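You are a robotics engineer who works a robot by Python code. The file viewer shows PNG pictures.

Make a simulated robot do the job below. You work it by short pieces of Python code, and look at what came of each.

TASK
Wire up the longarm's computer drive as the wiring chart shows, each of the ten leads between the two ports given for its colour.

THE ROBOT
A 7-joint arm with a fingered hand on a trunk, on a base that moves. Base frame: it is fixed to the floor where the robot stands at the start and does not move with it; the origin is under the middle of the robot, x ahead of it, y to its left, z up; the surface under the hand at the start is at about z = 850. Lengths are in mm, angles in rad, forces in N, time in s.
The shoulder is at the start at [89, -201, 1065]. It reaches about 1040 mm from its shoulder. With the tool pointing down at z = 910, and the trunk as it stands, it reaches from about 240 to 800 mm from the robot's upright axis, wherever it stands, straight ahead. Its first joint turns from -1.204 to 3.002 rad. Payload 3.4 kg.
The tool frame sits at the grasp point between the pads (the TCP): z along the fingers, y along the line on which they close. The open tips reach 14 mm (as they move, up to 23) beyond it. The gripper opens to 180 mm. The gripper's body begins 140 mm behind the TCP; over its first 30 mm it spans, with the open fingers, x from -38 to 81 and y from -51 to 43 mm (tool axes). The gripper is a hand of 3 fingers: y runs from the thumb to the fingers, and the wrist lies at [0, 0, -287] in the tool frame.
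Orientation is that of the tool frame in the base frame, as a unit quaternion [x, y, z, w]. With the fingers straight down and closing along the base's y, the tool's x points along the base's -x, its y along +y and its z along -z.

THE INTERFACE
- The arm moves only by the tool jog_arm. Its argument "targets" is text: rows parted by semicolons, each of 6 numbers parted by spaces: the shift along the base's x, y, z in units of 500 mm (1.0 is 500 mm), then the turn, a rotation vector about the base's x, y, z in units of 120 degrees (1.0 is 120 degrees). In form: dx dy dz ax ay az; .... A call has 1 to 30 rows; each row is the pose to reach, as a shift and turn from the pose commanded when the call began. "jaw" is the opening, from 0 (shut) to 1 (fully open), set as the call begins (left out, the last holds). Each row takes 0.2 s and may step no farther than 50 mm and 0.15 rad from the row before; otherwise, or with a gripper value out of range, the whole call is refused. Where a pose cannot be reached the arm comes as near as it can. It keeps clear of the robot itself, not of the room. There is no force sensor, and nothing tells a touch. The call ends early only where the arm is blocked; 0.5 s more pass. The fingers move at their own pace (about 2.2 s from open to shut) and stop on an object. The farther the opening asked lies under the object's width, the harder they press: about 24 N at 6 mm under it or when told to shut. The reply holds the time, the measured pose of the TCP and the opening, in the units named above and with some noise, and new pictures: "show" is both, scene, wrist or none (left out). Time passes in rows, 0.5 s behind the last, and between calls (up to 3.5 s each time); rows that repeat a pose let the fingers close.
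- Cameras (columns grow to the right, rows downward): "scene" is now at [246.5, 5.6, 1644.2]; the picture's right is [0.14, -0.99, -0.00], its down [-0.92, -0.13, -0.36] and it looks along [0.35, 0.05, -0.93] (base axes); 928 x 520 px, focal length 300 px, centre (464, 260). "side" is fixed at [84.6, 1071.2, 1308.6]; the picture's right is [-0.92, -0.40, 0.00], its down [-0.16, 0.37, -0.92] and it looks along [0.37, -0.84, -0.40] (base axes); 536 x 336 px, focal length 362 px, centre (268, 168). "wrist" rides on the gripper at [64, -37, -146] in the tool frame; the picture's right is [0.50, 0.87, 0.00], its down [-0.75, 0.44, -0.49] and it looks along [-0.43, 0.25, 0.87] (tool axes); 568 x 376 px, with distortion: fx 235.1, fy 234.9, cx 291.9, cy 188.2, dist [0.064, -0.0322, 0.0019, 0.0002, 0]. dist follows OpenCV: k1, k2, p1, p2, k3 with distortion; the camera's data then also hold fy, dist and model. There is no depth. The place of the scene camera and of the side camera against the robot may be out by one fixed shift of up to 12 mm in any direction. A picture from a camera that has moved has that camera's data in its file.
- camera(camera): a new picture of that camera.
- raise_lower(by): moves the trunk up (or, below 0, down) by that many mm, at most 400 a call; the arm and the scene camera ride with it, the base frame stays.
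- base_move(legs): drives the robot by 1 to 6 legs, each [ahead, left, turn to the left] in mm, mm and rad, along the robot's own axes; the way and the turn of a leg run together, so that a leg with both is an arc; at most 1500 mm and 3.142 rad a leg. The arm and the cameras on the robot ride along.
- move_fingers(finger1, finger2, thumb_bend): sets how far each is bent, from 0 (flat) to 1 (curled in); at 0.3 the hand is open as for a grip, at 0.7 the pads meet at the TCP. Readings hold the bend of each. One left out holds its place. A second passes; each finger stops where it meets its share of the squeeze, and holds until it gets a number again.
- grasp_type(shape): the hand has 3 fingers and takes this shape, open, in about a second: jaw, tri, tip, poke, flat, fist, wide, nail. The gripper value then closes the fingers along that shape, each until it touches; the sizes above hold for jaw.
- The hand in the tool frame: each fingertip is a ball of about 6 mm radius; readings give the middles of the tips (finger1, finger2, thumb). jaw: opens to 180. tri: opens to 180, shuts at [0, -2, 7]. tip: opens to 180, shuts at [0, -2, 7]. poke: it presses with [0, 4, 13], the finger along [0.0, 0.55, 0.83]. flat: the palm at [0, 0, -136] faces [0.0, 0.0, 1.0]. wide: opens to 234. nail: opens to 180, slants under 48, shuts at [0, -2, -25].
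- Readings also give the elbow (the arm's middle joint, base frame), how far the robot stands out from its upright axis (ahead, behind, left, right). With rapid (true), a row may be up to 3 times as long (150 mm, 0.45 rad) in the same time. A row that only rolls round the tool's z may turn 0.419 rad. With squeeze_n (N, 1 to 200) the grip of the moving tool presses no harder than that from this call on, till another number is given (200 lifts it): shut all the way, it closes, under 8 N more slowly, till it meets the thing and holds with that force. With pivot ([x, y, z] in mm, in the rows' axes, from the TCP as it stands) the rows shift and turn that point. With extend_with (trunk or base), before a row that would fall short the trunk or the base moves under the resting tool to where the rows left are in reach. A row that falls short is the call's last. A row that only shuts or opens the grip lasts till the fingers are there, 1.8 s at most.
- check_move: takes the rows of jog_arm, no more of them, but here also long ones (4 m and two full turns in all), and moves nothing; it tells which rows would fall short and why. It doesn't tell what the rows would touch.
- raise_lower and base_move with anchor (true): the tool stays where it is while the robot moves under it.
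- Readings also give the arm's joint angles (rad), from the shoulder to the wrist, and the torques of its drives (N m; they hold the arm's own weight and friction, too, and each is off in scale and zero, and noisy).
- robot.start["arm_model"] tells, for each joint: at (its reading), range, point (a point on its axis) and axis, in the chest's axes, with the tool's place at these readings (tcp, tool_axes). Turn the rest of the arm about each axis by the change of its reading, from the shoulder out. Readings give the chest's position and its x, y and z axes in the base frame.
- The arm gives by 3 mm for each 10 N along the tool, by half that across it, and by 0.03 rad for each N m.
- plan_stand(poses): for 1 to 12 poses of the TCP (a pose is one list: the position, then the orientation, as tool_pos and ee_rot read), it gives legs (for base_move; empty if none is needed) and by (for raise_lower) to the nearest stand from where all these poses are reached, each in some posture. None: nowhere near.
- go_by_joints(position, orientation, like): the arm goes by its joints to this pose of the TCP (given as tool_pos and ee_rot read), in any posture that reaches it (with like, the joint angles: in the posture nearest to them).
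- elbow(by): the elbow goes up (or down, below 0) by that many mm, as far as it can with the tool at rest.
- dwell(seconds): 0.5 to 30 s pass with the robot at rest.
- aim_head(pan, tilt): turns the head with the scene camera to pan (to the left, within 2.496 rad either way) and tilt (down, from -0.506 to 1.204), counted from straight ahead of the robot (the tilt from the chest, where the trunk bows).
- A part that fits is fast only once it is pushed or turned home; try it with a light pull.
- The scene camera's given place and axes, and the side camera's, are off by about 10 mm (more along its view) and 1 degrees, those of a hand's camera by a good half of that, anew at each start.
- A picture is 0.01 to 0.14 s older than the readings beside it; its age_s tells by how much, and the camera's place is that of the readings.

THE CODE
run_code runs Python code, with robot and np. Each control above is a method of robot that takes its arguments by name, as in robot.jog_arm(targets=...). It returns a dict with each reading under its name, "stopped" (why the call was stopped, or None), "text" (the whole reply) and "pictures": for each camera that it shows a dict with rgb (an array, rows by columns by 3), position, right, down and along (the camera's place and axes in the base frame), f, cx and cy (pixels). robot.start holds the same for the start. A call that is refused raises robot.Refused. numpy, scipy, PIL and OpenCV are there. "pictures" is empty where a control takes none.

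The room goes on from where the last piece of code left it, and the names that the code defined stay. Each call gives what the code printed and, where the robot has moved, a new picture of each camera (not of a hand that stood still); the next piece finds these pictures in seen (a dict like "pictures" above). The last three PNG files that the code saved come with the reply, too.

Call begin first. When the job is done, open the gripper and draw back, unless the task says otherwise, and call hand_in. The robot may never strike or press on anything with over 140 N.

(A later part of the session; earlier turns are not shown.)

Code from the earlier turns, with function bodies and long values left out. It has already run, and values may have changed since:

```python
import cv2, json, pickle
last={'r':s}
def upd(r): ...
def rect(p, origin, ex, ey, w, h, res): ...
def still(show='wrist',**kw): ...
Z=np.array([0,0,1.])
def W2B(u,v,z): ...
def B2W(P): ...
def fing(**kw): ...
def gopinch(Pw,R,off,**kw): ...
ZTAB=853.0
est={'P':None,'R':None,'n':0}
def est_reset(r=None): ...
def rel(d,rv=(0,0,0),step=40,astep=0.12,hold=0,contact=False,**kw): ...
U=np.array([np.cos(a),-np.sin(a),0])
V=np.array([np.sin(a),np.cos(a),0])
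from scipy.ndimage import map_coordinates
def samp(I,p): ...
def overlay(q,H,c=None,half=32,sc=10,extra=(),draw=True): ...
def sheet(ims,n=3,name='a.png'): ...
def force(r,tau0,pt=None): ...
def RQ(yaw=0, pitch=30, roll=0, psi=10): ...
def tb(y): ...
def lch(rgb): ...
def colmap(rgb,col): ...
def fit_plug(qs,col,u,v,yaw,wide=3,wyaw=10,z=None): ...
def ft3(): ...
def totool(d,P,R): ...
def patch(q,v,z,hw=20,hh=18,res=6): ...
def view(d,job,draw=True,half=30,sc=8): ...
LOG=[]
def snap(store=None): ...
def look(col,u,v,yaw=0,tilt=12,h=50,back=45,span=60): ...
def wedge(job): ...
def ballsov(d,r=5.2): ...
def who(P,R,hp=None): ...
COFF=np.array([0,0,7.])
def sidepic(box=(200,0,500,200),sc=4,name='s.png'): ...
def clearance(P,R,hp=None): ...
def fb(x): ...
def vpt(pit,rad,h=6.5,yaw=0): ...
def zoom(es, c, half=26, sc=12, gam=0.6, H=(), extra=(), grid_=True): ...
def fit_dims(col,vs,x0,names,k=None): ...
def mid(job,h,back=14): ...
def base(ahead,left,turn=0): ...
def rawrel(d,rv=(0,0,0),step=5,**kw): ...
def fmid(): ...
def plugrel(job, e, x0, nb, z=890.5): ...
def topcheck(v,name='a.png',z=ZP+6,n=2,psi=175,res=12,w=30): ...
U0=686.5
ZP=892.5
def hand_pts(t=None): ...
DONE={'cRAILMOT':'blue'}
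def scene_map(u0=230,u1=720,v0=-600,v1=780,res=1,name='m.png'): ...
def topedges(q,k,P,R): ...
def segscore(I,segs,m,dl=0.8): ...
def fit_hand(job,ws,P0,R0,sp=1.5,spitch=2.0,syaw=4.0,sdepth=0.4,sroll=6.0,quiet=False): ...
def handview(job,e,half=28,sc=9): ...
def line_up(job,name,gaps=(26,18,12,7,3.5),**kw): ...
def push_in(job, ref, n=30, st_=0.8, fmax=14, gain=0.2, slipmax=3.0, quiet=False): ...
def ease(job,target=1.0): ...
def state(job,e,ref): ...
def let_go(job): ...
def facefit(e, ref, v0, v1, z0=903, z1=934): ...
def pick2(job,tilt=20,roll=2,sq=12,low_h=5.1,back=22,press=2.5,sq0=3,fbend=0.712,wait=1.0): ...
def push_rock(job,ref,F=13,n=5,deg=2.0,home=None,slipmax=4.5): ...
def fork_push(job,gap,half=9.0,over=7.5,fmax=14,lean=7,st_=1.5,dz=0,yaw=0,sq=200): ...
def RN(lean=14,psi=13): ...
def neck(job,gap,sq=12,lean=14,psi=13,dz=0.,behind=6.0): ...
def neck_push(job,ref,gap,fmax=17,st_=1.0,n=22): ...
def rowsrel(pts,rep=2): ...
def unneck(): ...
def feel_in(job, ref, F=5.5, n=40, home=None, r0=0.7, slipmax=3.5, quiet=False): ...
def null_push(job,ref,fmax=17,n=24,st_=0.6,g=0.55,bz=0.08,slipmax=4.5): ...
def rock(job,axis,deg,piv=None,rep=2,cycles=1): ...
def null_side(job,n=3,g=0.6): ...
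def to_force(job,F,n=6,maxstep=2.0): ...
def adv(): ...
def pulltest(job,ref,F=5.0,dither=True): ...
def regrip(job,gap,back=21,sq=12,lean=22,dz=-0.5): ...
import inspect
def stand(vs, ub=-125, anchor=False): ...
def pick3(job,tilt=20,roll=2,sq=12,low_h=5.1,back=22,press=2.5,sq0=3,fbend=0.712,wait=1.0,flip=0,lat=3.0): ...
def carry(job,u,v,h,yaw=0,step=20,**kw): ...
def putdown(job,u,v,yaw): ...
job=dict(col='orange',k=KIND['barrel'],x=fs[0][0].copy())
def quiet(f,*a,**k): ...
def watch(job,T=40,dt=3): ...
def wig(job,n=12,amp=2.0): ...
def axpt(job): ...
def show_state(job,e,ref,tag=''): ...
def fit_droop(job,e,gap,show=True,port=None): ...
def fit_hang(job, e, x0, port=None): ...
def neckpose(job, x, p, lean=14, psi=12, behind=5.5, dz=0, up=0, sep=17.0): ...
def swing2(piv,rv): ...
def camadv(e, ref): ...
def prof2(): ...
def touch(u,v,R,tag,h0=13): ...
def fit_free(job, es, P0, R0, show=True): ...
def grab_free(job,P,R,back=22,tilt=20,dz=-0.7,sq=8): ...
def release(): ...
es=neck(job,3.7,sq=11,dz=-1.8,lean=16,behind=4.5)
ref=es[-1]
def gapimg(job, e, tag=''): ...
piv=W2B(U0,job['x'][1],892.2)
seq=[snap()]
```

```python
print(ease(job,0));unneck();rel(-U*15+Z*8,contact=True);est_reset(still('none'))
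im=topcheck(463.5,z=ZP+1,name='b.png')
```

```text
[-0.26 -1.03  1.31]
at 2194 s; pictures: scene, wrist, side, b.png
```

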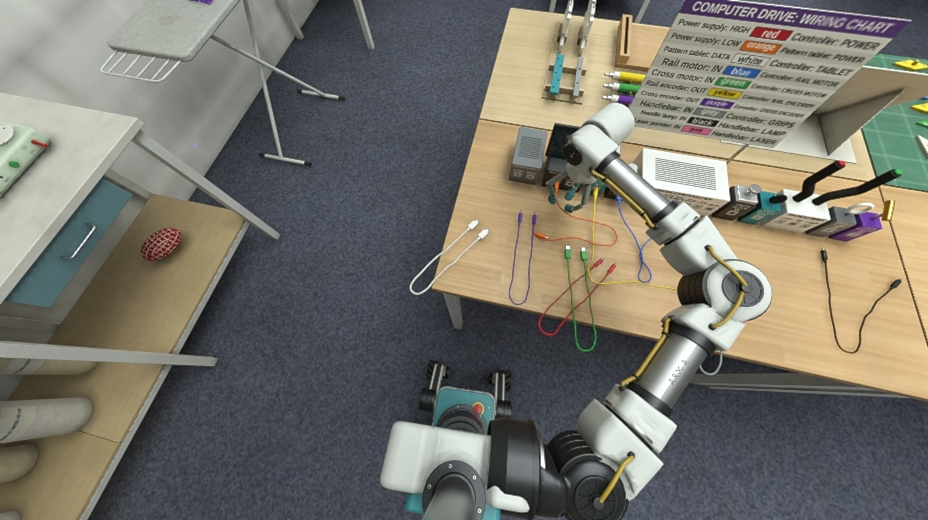

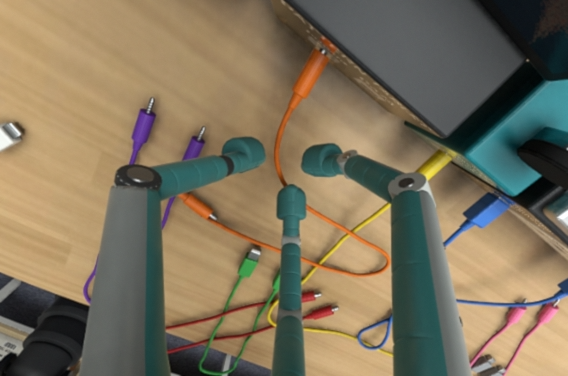

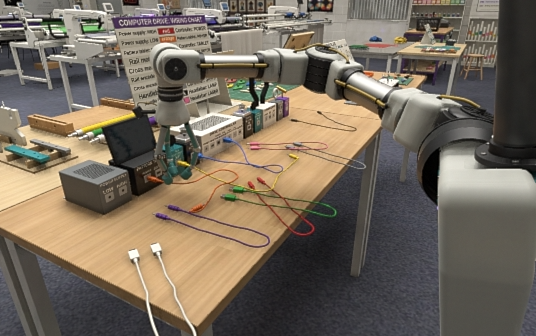

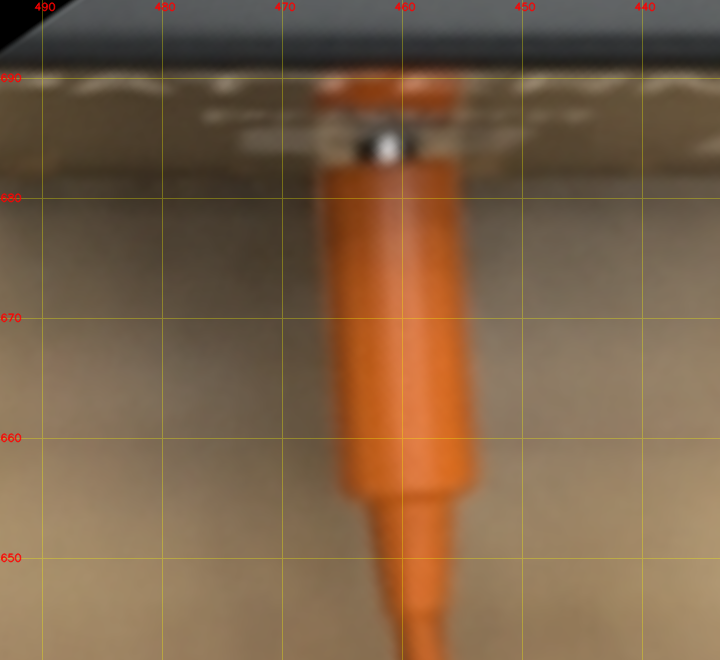

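```python
def regrip2(job,gap,back=23,sq=16,lean=24,dz=-2.5,yaw=0,v=None):
    k=job['k'];pv=job['port'][0];col=job['col'];z=ZP-0.3;R=RQ(0,lean,0,0);w=k['w']
    o=np.array([0,2.4-5.2-w/2-0.6,7.]);ub=U0-gap-back
    gopinch(W2B(ub-30,pv,z+34),R,o)
    still('none',squeeze_n=200);yt=2.3-(w+10.4)-3.0
    fing(finger1=0.68,finger2=0.68,thumb_bend=tb(yt-5));fing(finger1=0.705,finger2=0.705,thumb_bend=tb(yt))
    gopinch(W2B(ub-8,pv,z+15),R,o);e1=snap()
    x,PR,s=fit_plug([e1['q']],col,U0-gap-k['L']/2,pv,yaw,z=z,wide=3,wyaw=4);print('fit',x,round(s,2),ft3())
    gopinch(W2B(ub-1,np.clip(x[1],pv-2,pv+2),z+dz),R,o,step=5,contact=True);e2=snap();job['tau0']=np.array(e2['r']['joint torques'])
    x,PR,s=fit_plug([e2['q']],col,*x,z=z,wide=1,wyaw=3);print('fit',x,round(s,2))
    job['Pin'],job['Rin']=totool(e2,*PR);job['x']=x
    for q_ in sorted({4,min(sq,10),sq}):
        still('none',jaw=0,squeeze_n=q_);upd(robot.dwell(seconds=0.5));print(q_,'N',ft3(),np.round(force(last['r'],job['tau0']),1))
    ref=snap();job['ty']=ft3()[2][1]
    return [e1,e2,ref]
gopinch(W2B(U0-82,443,925),RQ(0,3,0,90),COFF)
g=regrip2(job,2.4,yaw=3);print(np.round(wedge(job),1).tolist());print(null_side(job));ref=snap();print(who(est['P'],est['R']))
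sheet([view(e,job,draw=(i==1)) for i,e in enumerate(g+[ref])],4)
```

```text
fit [669.96 462.86   3.99] 0.4 [[5.7, 3.6, 7.2], [-6.2, 4.7, 6.9], [0.1, -22.0, 7.3]]
fit [669.79 462.72   2.15] 0.8
4 N [[5.0, 1.9, 7.2], [-5.2, 1.9, 7.2], [0.0, -19.1, 7.5]] [ 0.1 -0.  -0.4]
10 N [[3.8, 2.7, 7.2], [-4.0, 2.0, 6.5], [0.0, -18.1, 7.2]] [ 0.1 -0.4 -0.4]
16 N [[3.8, 2.7, 7.2], [-4.0, 2.0, 6.5], [0.8, -16.5, 6.3]] [-0.  -0.5 -0.1]
[[-26.3, 12.3, -4.2], [-19.5, 11.4, -0.4], [-24.6, -6.9, -2.2]]
[-0.1 -0.5 -0.2]
(30, 8.7, array([-15., 489., 938.]), 29.7)
at 2210 s; pictures: scene, wrist, side, a.png
```

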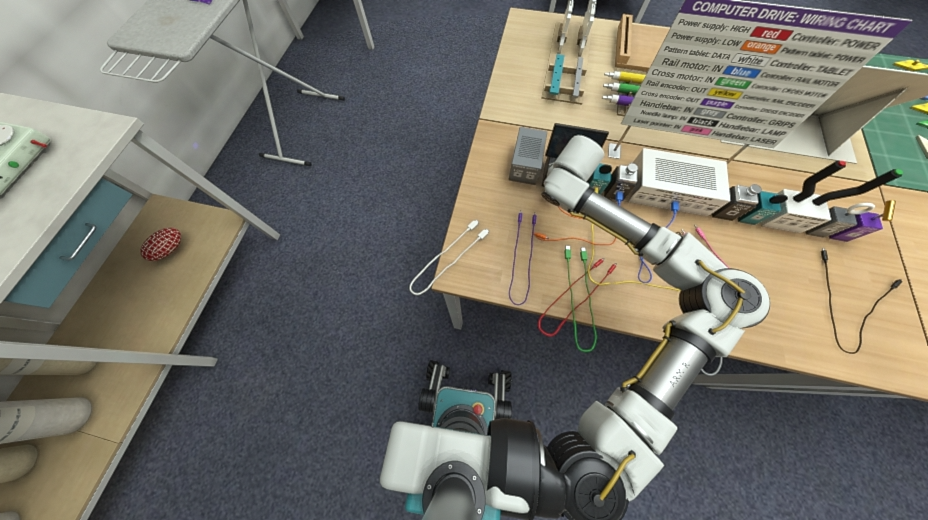

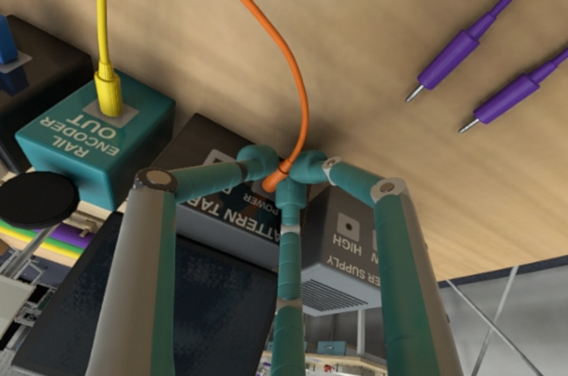

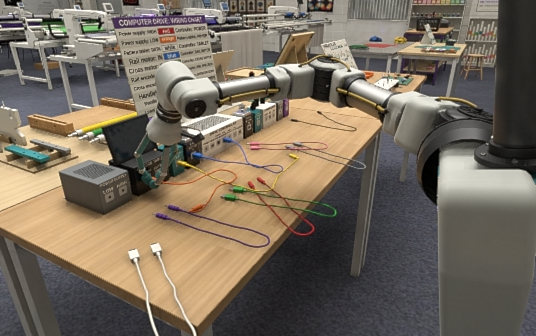

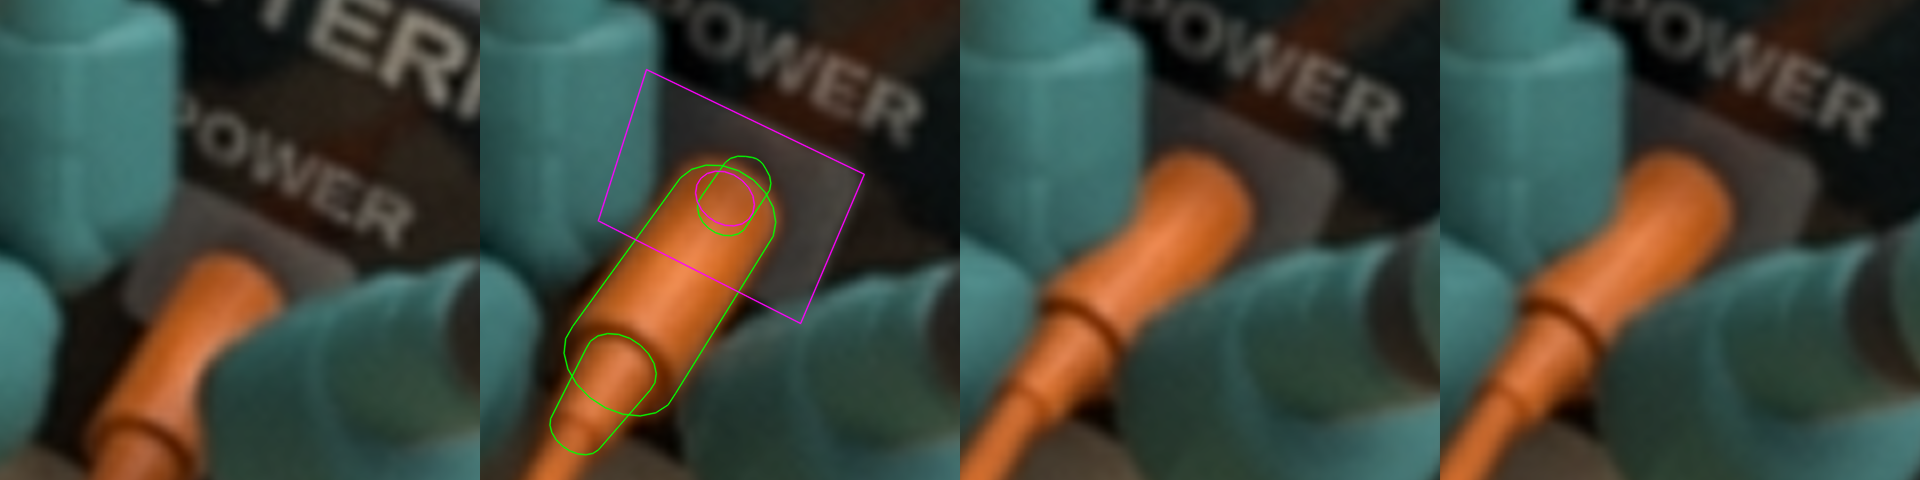

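```python
def probe(job,ax,amp=3.0,st_=1.0,lim=1.8):
    i=1 if ax is V else 2;out=[];pos=0
    for sgn in(1,-1):
        while abs(pos+sgn*st_)<=amp+1e-6:
            rawrel(ax*sgn*st_);pos+=sgn*st_;r=still('none');f=force(r,job['tau0']);out.append((pos,f[i]))
            if -sgn*f[i]>lim: break
    rawrel(-ax*pos);print(' '.join('%+.0f:%+.1f'%o for o in out));return np.array(out)
pv_=probe(job,V);pz_=probe(job,Z);e=snap();show_state(job,e,ref)
```

```text
+1:-1.1 +2:-2.5 +1:-1.4 +0:+1.0 -1:+1.6 -2:+2.0
+1:-0.7 +2:-2.5 +1:-1.4 +0:+1.1 -1:+1.7 -2:+2.0
 F [ 0.1  0.6 -1. ] slip -0.1 depth 6.1 [[4.3, 1.4, 7.1], [-4.3, 1.5, 7.0], [0.0, -17.5, 5.2]]
at 2224 s; pictures: scene, wrist, side
```

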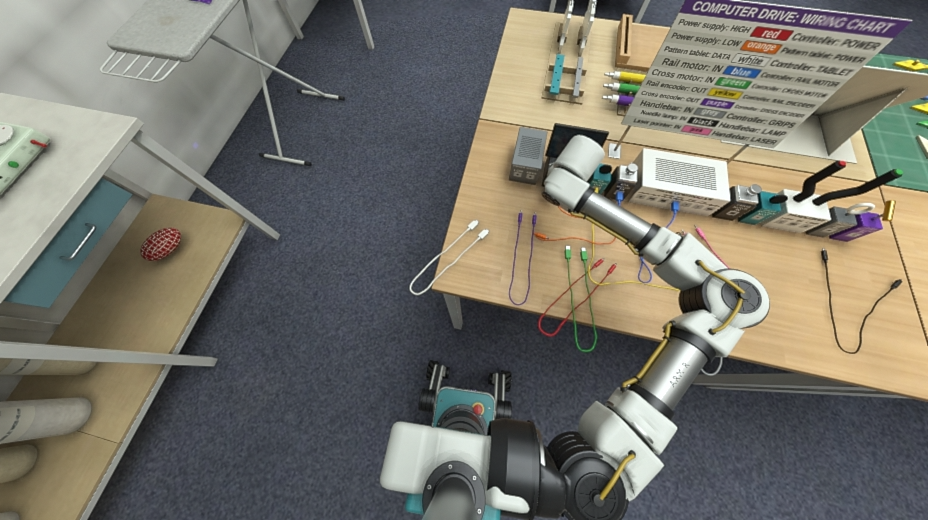

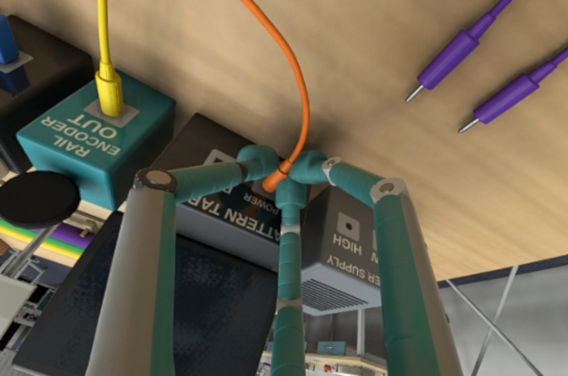

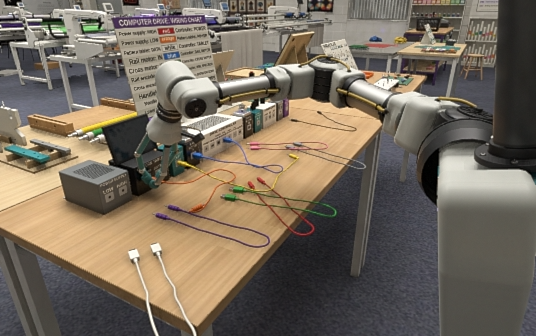

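```python
still('none',jaw=0,squeeze_n=14);ref=snap();piv=W2B(U0,job['port'][0],892.2);seq=[ref];show_state(job,ref,ref,'start')
def push_to(job,ref,F,n=8,maxstep=1.5):
    for i in range(n):
        f=force(last['r'],job['tau0'])
        if -f[0]>F-1: break
        s_=np.clip(0.45*(F+f[0]),0.5,maxstep)
        if clearance(est['P']+U*(s_+0.3*f[0]),est['R'])[0]<0.3: print('clearance');break
        rawrel(U*s_-Z*0.08*s_);e=snap();f,sl,dp=show_state(job,e,ref,' push')
        if sl>4.5 or ft3()[2][1]>job['ty']+3.5: break
    return snap()
seq.append(push_to(job,ref,14))
e=rock(job,U,6,piv);seq.append(e);show_state(job,e,ref,'twist')
sheet([view(e,job,draw=False) for e in seq],3)
```

```text
start F [-0.2 -0.1 -0.3] slip 0.0 depth 5.9 [[4.3, 1.4, 7.1], [-4.3, 1.5, 7.0], [0.0, -17.5, 5.2]]
 push F [-4.8 -0.2 -0.4] slip 0.4 depth 5.4 [[4.3, 1.4, 7.1], [-4.3, 1.5, 7.0], [0.0, -17.5, 5.2]]
 push F [-5.  -0.5 -0.6] slip 0.4 depth 6.8 [[4.3, 1.4, 7.1], [-4.3, 1.5, 7.0], [0.0, -17.5, 5.2]]
 push F [-9.3 -0.1  0.5] slip 0.9 depth 6.4 [[4.3, 1.4, 7.1], [-3.2, 2.2, 5.9], [0.0, -17.5, 5.2]]
 push F [-11.4  -0.3   0.7] slip 1.2 depth 6.8 [[4.3, 1.4, 7.1], [-3.2, 2.2, 5.9], [0.0, -17.5, 5.2]]
 push F [-11.   -0.5   0.4] slip 1.3 depth 8.1 [[4.3, 1.4, 7.1], [-3.2, 2.2, 5.9], [0.0, -17.5, 5.2]]
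 push F [-13.8  -1.2   0.6] slip 2.0 depth 7.8 [[5.7, 0.7, 7.3], [-1.9, 2.5, 5.8], [0.6, -17.8, 6.7]]
twist F [-11.5  -1.7  -0.5] slip 3.6 depth 7.0 [[5.9, 1.1, 7.6], [-0.6, 2.3, 6.0], [0.6, -17.8, 6.7]]
at 2232 s; pictures: scene, wrist, side, a.png
```

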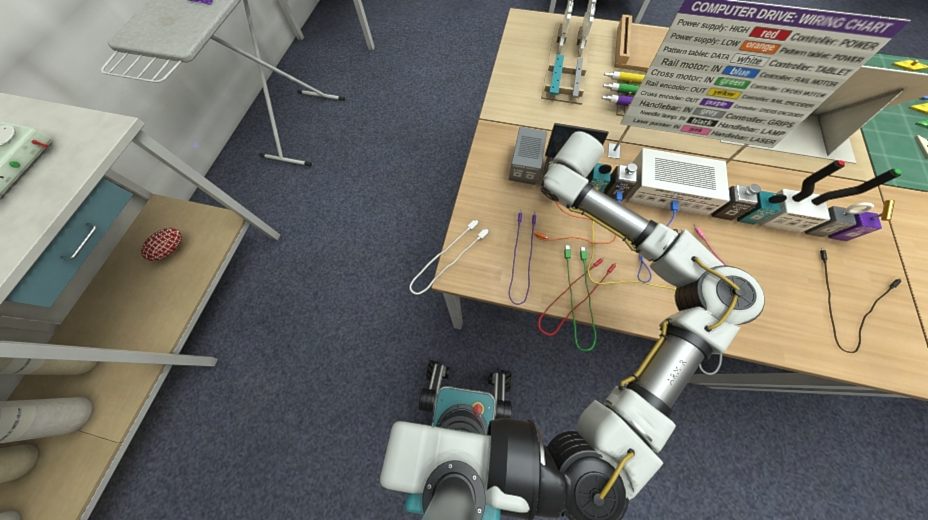

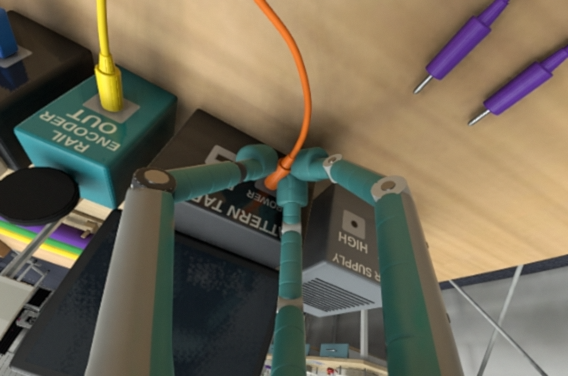

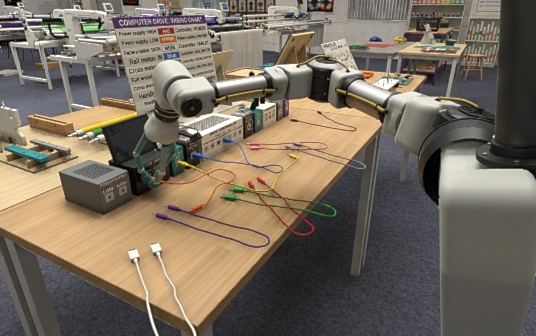

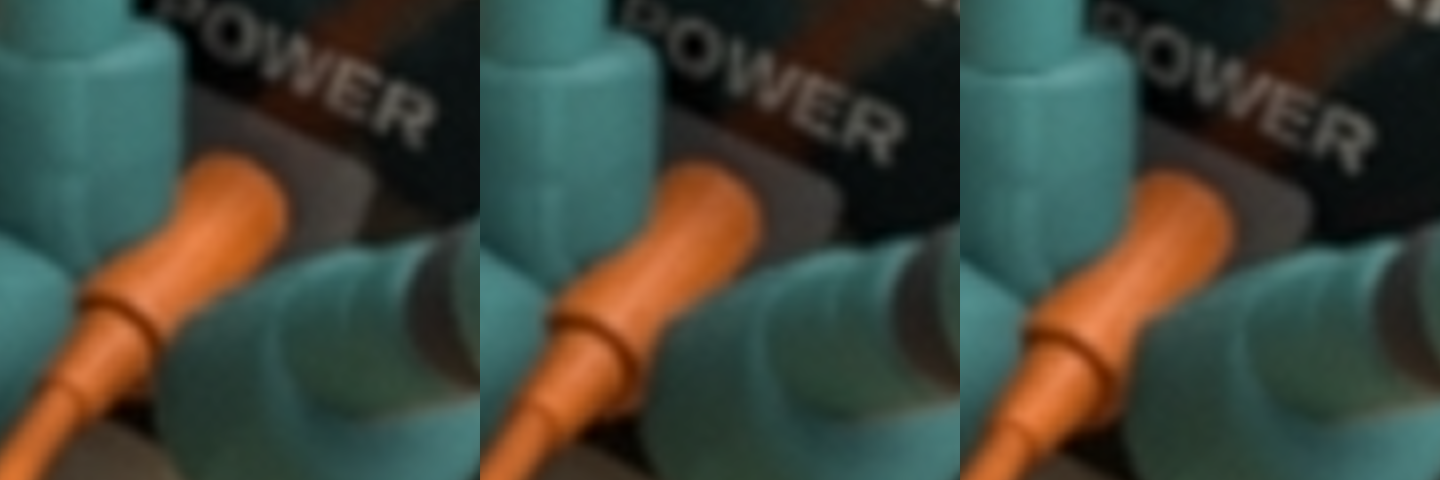

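```python
def gauge(job,e,ret=False):
    # gap from the plug's upper front edge against the plate's upper edge, both seen on the face
    q=e['q'];k=job['k'];pv=job['port'][0];res=10;hw,hh=18,17
    im=rect(q,W2B(U0,pv+hw,ZP+hh),-V,-Z,2*hw,2*hh,res)
    C=colmap(im,job['col']);L=lch(im)[0];cam=B2W(np.array(q['position']))-[U0,pv,ZP]
    # plate: upper edge and right edge
    def edge(p,lo,hi,sgn):
        g=np.gradient(cv2.GaussianBlur(p[:,None].astype(np.float32),(1,0),0,sigmaY=4)[:,0])*sgn;i=lo+np.argmax(g[lo:hi]);return i
    top=np.median([edge(L[:,c-5:c+5].mean(1),int((hh-14.5)*res),int((hh-7.2)*res),1) for c in range(int((hw+1)*res),int((hw+9)*res),10)])
    zt=hh-top/res
    rt=np.median([edge(L[r_-5:r_+5].mean(0),int((hw+9)*res),int((hw+16)*res),-1) for r_ in range(int(top+2*res),int(top+6*res),10)]);vr=hw-rt/res
    v0,z0=vr+12.15,zt-10.3
    # edge of the plug along rays from the plate's middle
    lab=cv2.cvtColor(im,cv2.COLOR_RGB2LAB).astype(np.float32);best=[]
    for g in np.arange(-1.5,10,0.1):
        s=-cam[0]/(-cam[0]-g);cv_=cam[1]+(v0-cam[1])*s;cz=cam[2]+(z0-cam[2])*s;sc=0
        if k['round']:
            an=np.radians(np.linspace(55,125,15))+np.arctan2(cam[2],cam[1])-np.pi/2;n=np.c_[np.cos(an),np.sin(an)];pt=np.array([cv_,cz])+n*k['w']/2*s
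        else:
            t=np.linspace(-.35,.35,15);n=np.tile([0,1.],(15,1));pt=np.c_[cv_+t*k['w']*s,np.full(15,cz+k['h']/2*s)]
        px=lambda p:np.c_[(hw-p[:,0])*res,(hh-p[:,1])*res]
        a,b=samp(lab,px(pt-n*0.5)),samp(lab,px(pt+n*0.5));ref_=samp(lab,px(pt-n*2.0)).mean(0)-samp(lab,px(pt+n*1.6)).mean(0)
        best.append((((a-b)@(ref_/np.linalg.norm(ref_))).mean()*min(1,samp(C,px(pt-n*1.5)).mean()*2+.05),g,px(pt)))
    sc,g,pts=max(best,key=lambda b:b[0])
    if not ret: return round(g,1)
    im=np.ascontiguousarray((255*(im/255.)**0.6).astype(np.uint8));cv2.polylines(im,[pts.astype(np.int32)],False,(0,255,0),1)
    cv2.rectangle(im,(int(rt-24.3*res),int(top)),(int(rt),int(top+20.6*res)),(255,0,255),1);cv2.putText(im,'%.1f'%g,(5,25),0,.8,(255,255,0),2)
    return g,im
ims=[gauge(job,e,True)[1] for e in [g[1],seq[0],seq[1],seq[2]]];sheet(ims,4)
```

```text
code217:23: RuntimeWarning: invalid value encountered in divide
  best.append((((a-b)@(ref_/np.linalg.norm(ref_))).mean()*min(1,samp(C,px(pt-n*1.5)).mean()*2+.05),g,px(pt)))
at 2232 s; pictures: a.png
```

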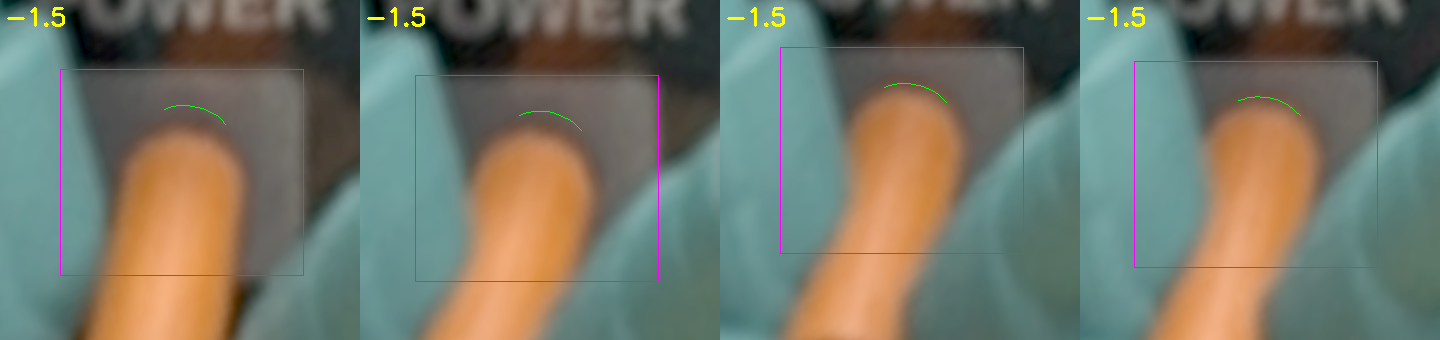

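```python
src=inspect.getsource(gauge).replace('samp(lab,','smp(lab,').replace('samp(C,','smp(C,').replace('np.linalg.norm(ref_))','(np.linalg.norm(ref_)+1e-6))')
def smp(I,p):
    if I.ndim==2: return map_coordinates(I,[p[:,1],p[:,0]],order=1,mode='nearest')
    return np.stack([map_coordinates(I[...,c],[p[:,1],p[:,0]],order=1,mode='nearest') for c in range(3)],1)
exec(src)
old=[e for e in LOG if 2150<e['r']['time']<2182]
ims=[gauge(job,e,True)[1] for e in [old[0],old[2],old[-1],g[0],g[1],seq[0],seq[1],seq[2]]];sheet(ims,4)
```

```text
at 2232 s; pictures: a.png
```

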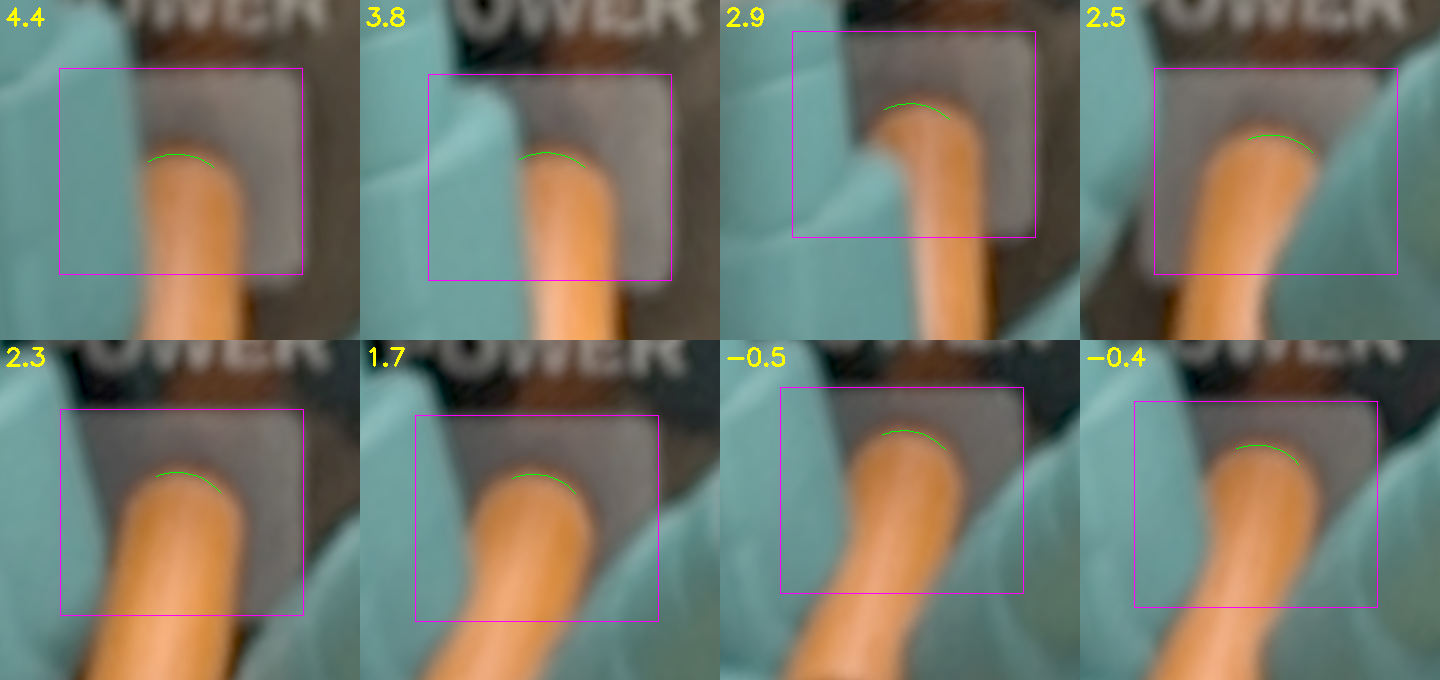

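```python
print(ease(job,0));print(null_side(job))
e=pulltest(job,ref,5.0,dither=False);print('gauge under pull',gauge(job,e))
release();im=topcheck(463.5,z=ZP+1,name='b.png')
```

```text
[ 0.15 -2.47  0.04]
[ 1.9  0.3 -0.6]
pull (N, moved mm): [(5.2, 0.4)]
gauge under pull -0.2
at 2250 s; pictures: scene, wrist, side, b.png
```

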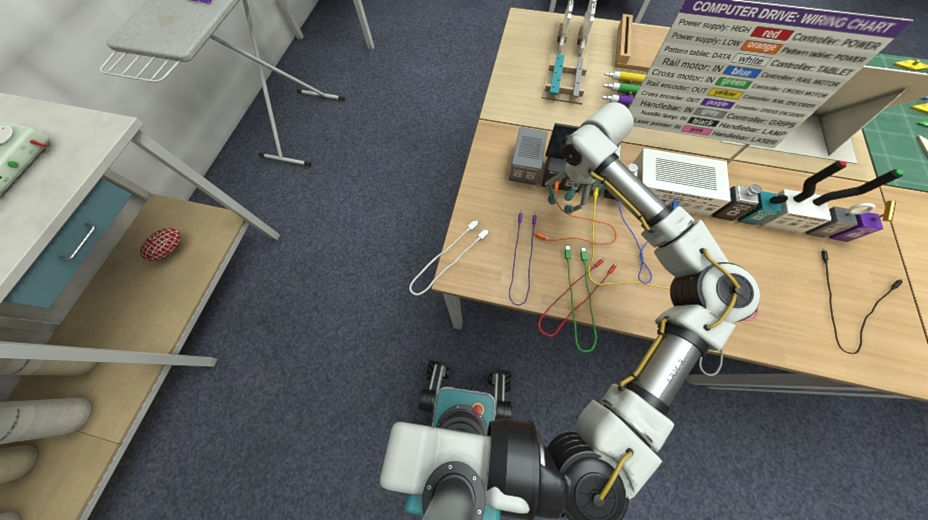

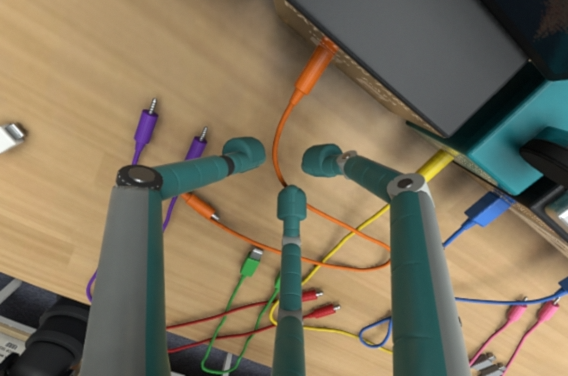

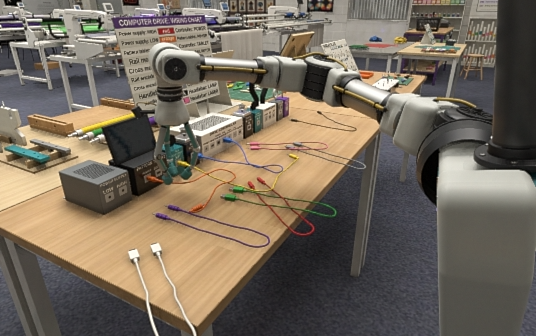

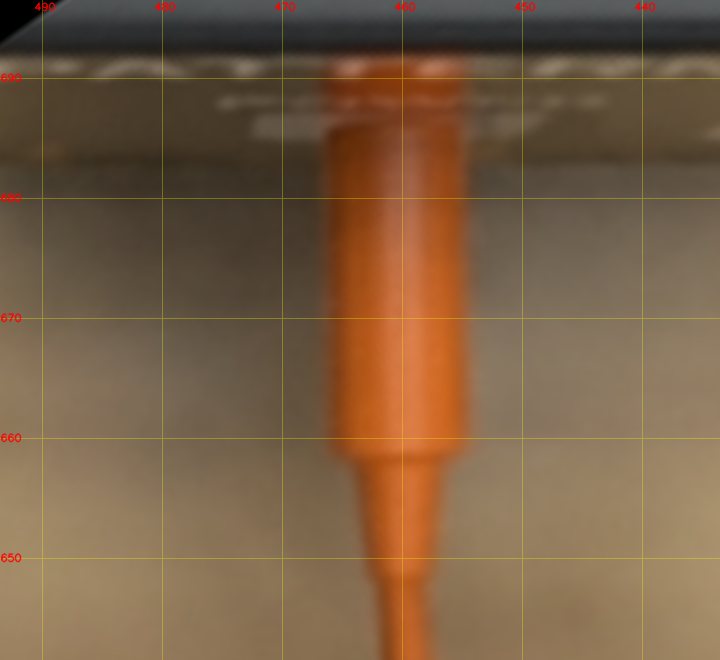

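```python
DONE['tabPOWER']='orange'
gopinch(W2B(U0-90,443,935),RQ(0,3,0,90),COFF)
gopinch(W2B(560,470,935),RQ(0,3,0,0),COFF,step=30)
fs=look('orange',505,470,h=70,back=5,span=70,tilt=5)
```

```text
orange [509.44 478.58 -98.34] 0.7
at 2258 s; pictures: scene, wrist, side, a.png
```

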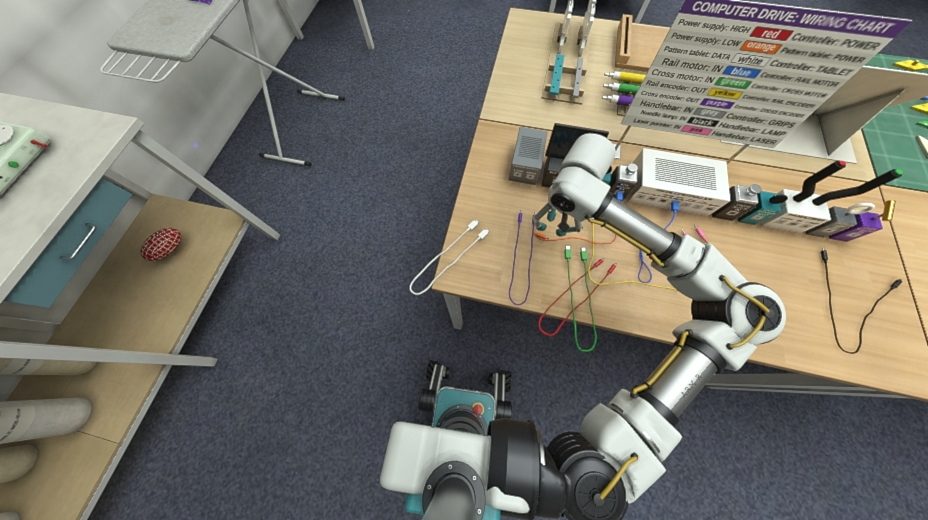

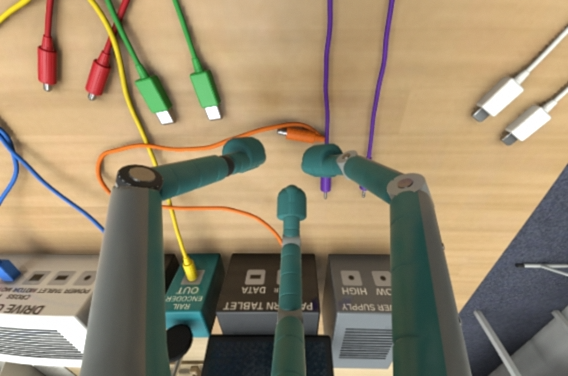

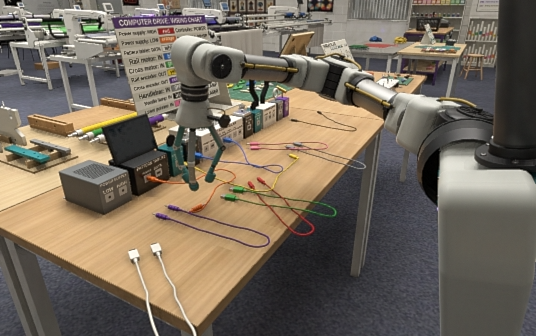

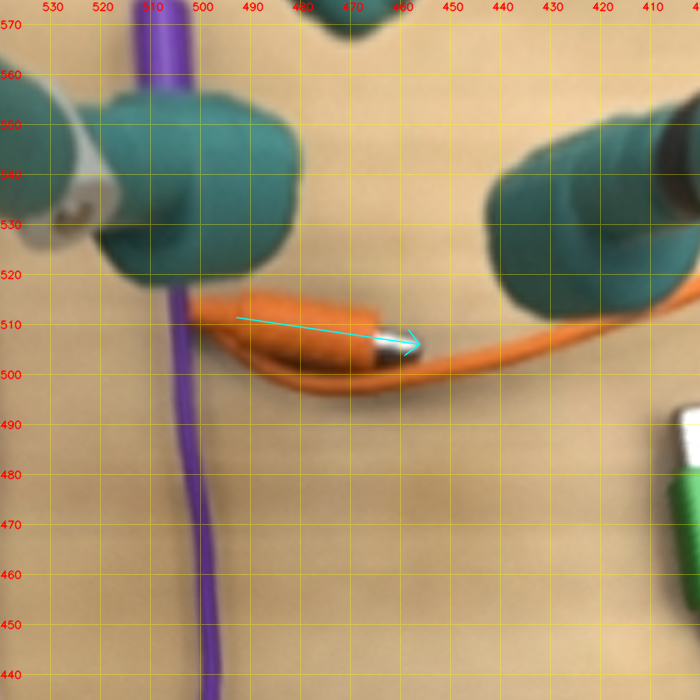

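```python
CT=np.array([0,-1,7.])
def sweep(path,yaw=0,h=5.3,tilt=0,step=5):
    R=RQ(yaw,tilt,0,0);gopinch(W2B(*path[0],ZTAB+35),R,CT,step=25)
    still('none',squeeze_n=200);fing(finger1=0.70,finger2=0.70,thumb_bend=0.70)
    gopinch(W2B(*path[0],ZTAB+h+5),R,CT,step=8);gopinch(W2B(*path[0],ZTAB+h),R,CT,step=3,contact=True,tmargin=-3)
    for p in path[1:]: gopinch(W2B(*p,ZTAB+h),R,CT,step=step,contact=True,tmargin=-3)
    rel(Z*30,step=8,contact=True);fing(finger1=0.665,finger2=0.665,thumb_bend=0.6);est_reset(still('none'))
sweep([(526,437),(470,440)])
fs=look('orange',495,470,h=70,back=5,span=70,tilt=5)
```

```text
orange [455.11 481.23 -70.3 ] 0.65
at 2271 s; pictures: scene, wrist, side, a.png
```

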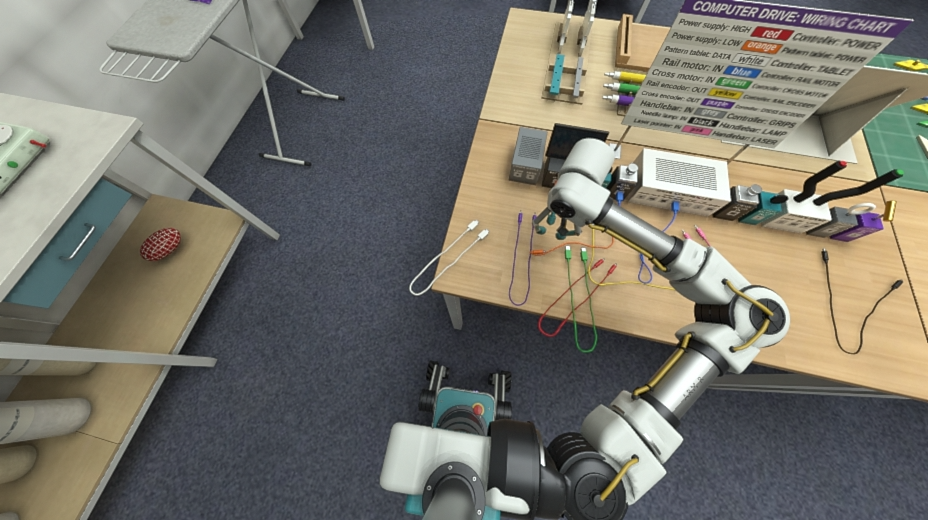

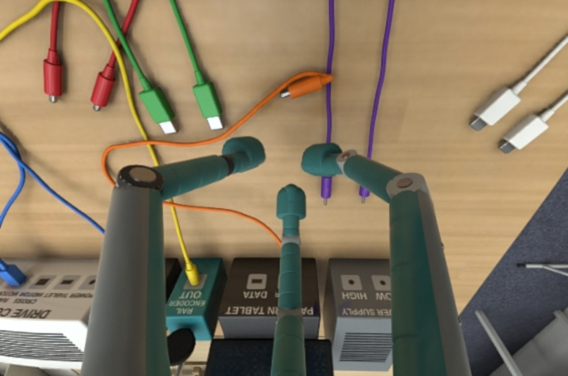

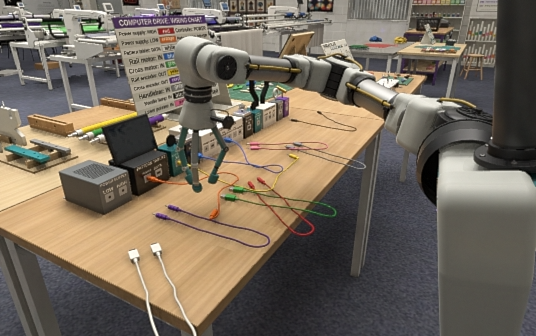

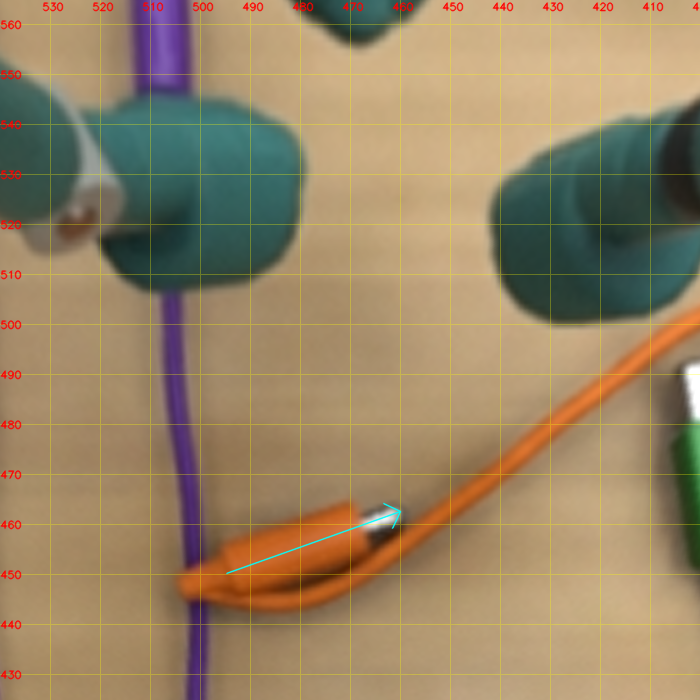

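```python
def pinch_cable(u,v,yaw,sq=10,h=4.6):
    R=RQ(yaw,0,0,0);o=np.array([0,-4.5,7.]);gopinch(W2B(u,v,ZTAB+30),R,o,step=25)
    still('none',squeeze_n=200);fing(finger1=0.68,finger2=0.68,thumb_bend=0.62);fing(finger1=0.695,finger2=0.695,thumb_bend=tb(-16))
    gopinch(W2B(u,v,ZTAB+h+5),R,o,step=8);gopinch(W2B(u,v,ZTAB+h-0.8),R,o,step=3,contact=True,tmargin=-3.5);e0=snap()
    still('none',jaw=0,squeeze_n=sq);upd(robot.dwell(seconds=0.5));e1=snap();print(ft3())
    rel(Z*10,step=3,contact=True);e2=snap();print(ft3());return [e0,e1,e2]
es=pinch_cable(476,435,128)  if False else pinch_cable(476,435,-52)
rel(Z*45,step=8,contact=True);es.append(snap());print(ft3())
sheet([overlay(e['q'],[],c=(285,140),half=80,sc=3,draw=False) for e in es],4);sidepic((120,130,300,260),6)
```

```text
[[3.2, 3.2, 7.4], [-2.5, 1.4, 7.9], [0.6, -5.1, 8.1]]
[[3.2, 3.2, 7.4], [-2.5, 1.4, 7.9], [0.6, -5.1, 8.1]]
[[3.2, 3.2, 7.4], [-2.5, 1.4, 7.9], [0.6, -5.1, 8.1]]
at 2282 s; pictures: scene, wrist, side, a.png, s.png
```

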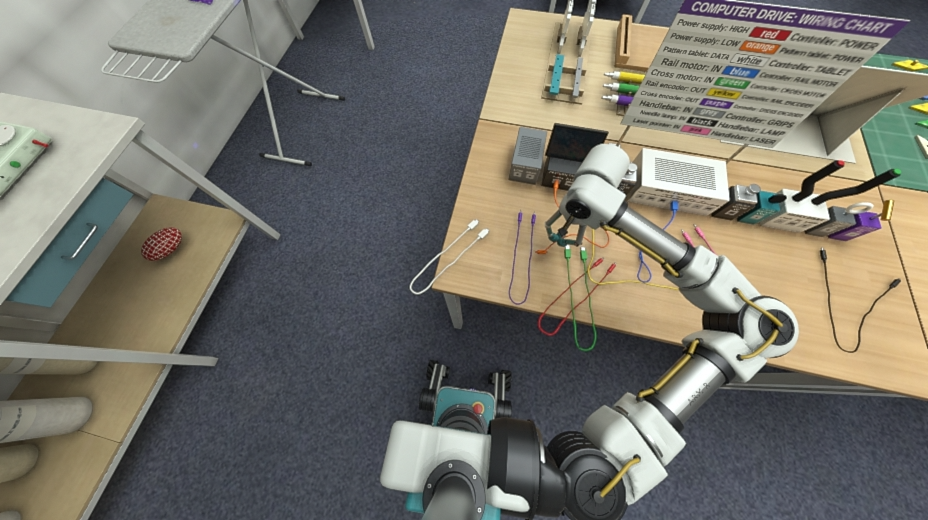

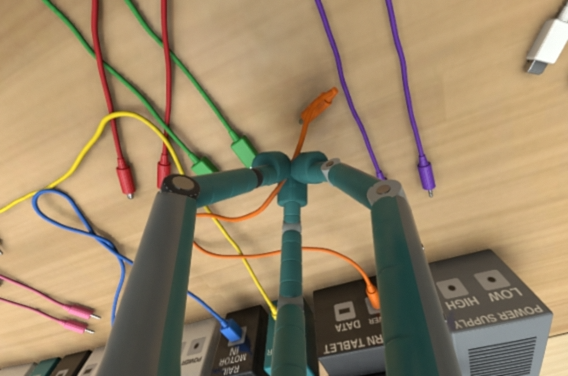

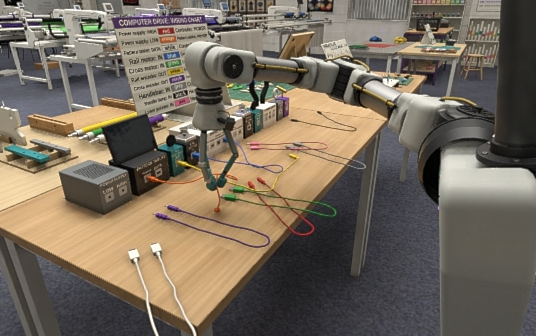

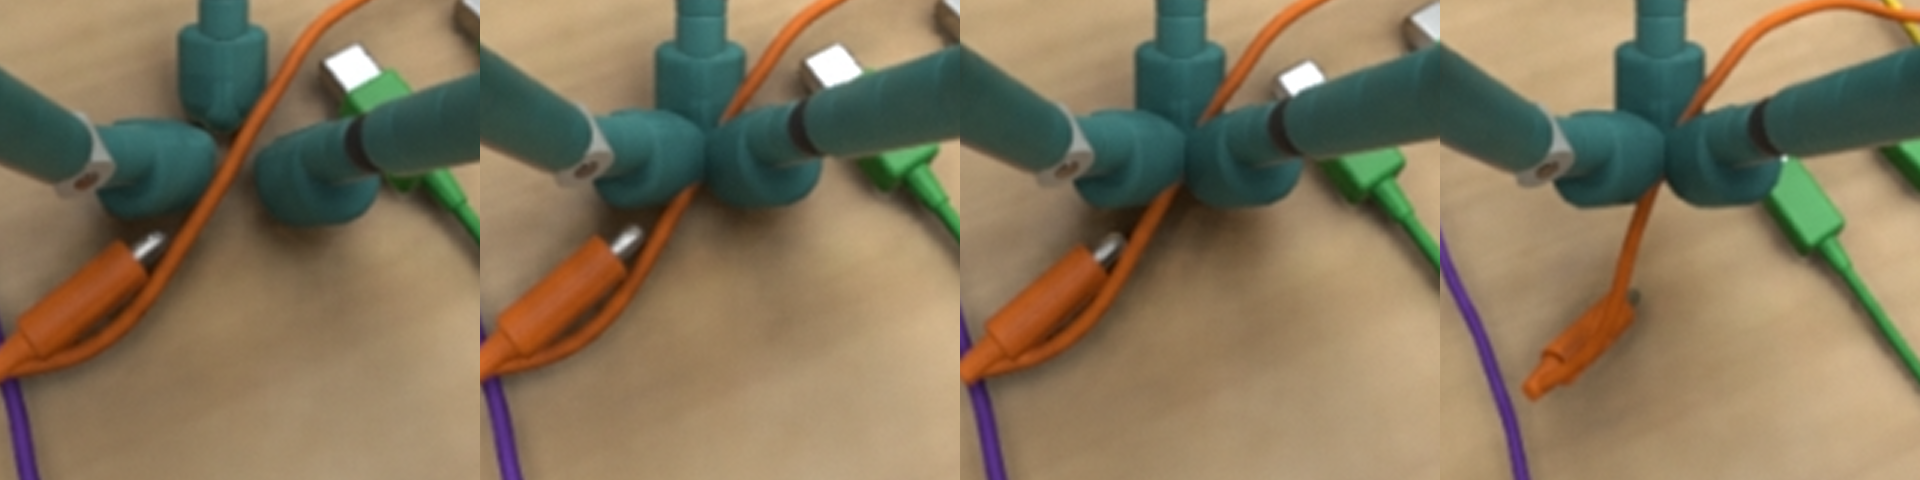

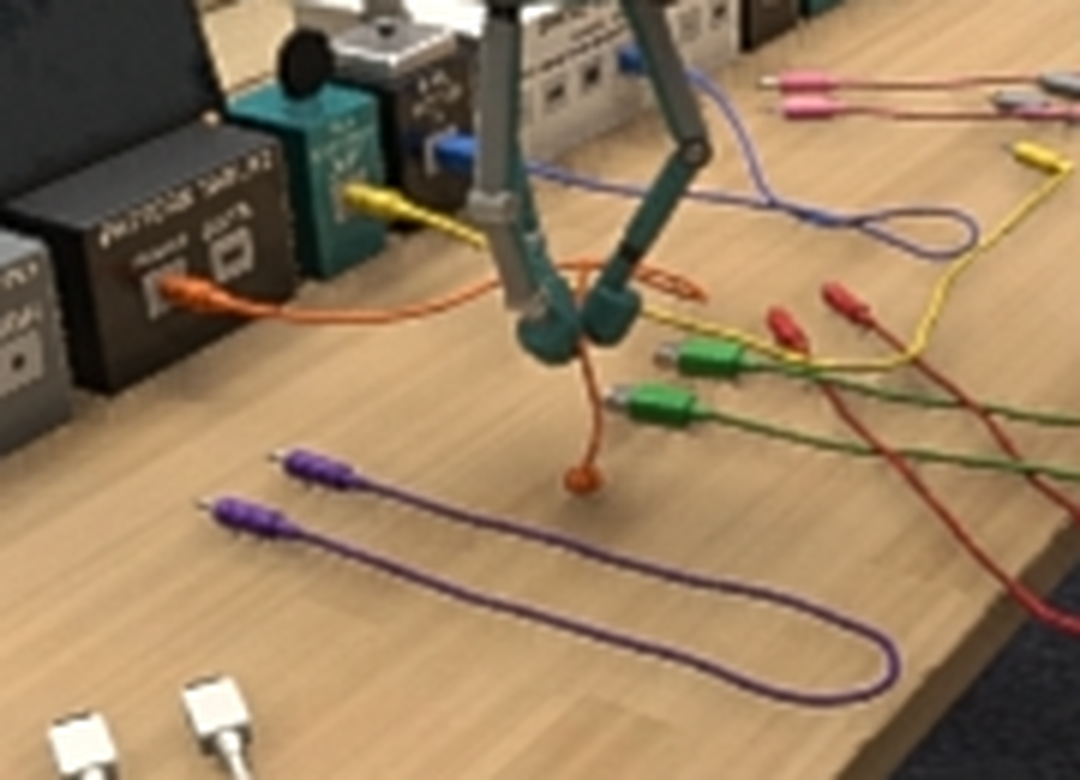

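```python
rel(Z*50+U*40+V*10,step=10,contact=True);upd(robot.dwell(seconds=1));e=snap()
sheet([overlay(e['q'],[],c=(290,120),half=100,sc=4,draw=False)],1);sidepic((120,110,300,240),6)
```

```text
at 2286 s; pictures: scene, wrist, side, a.png, s.png
```

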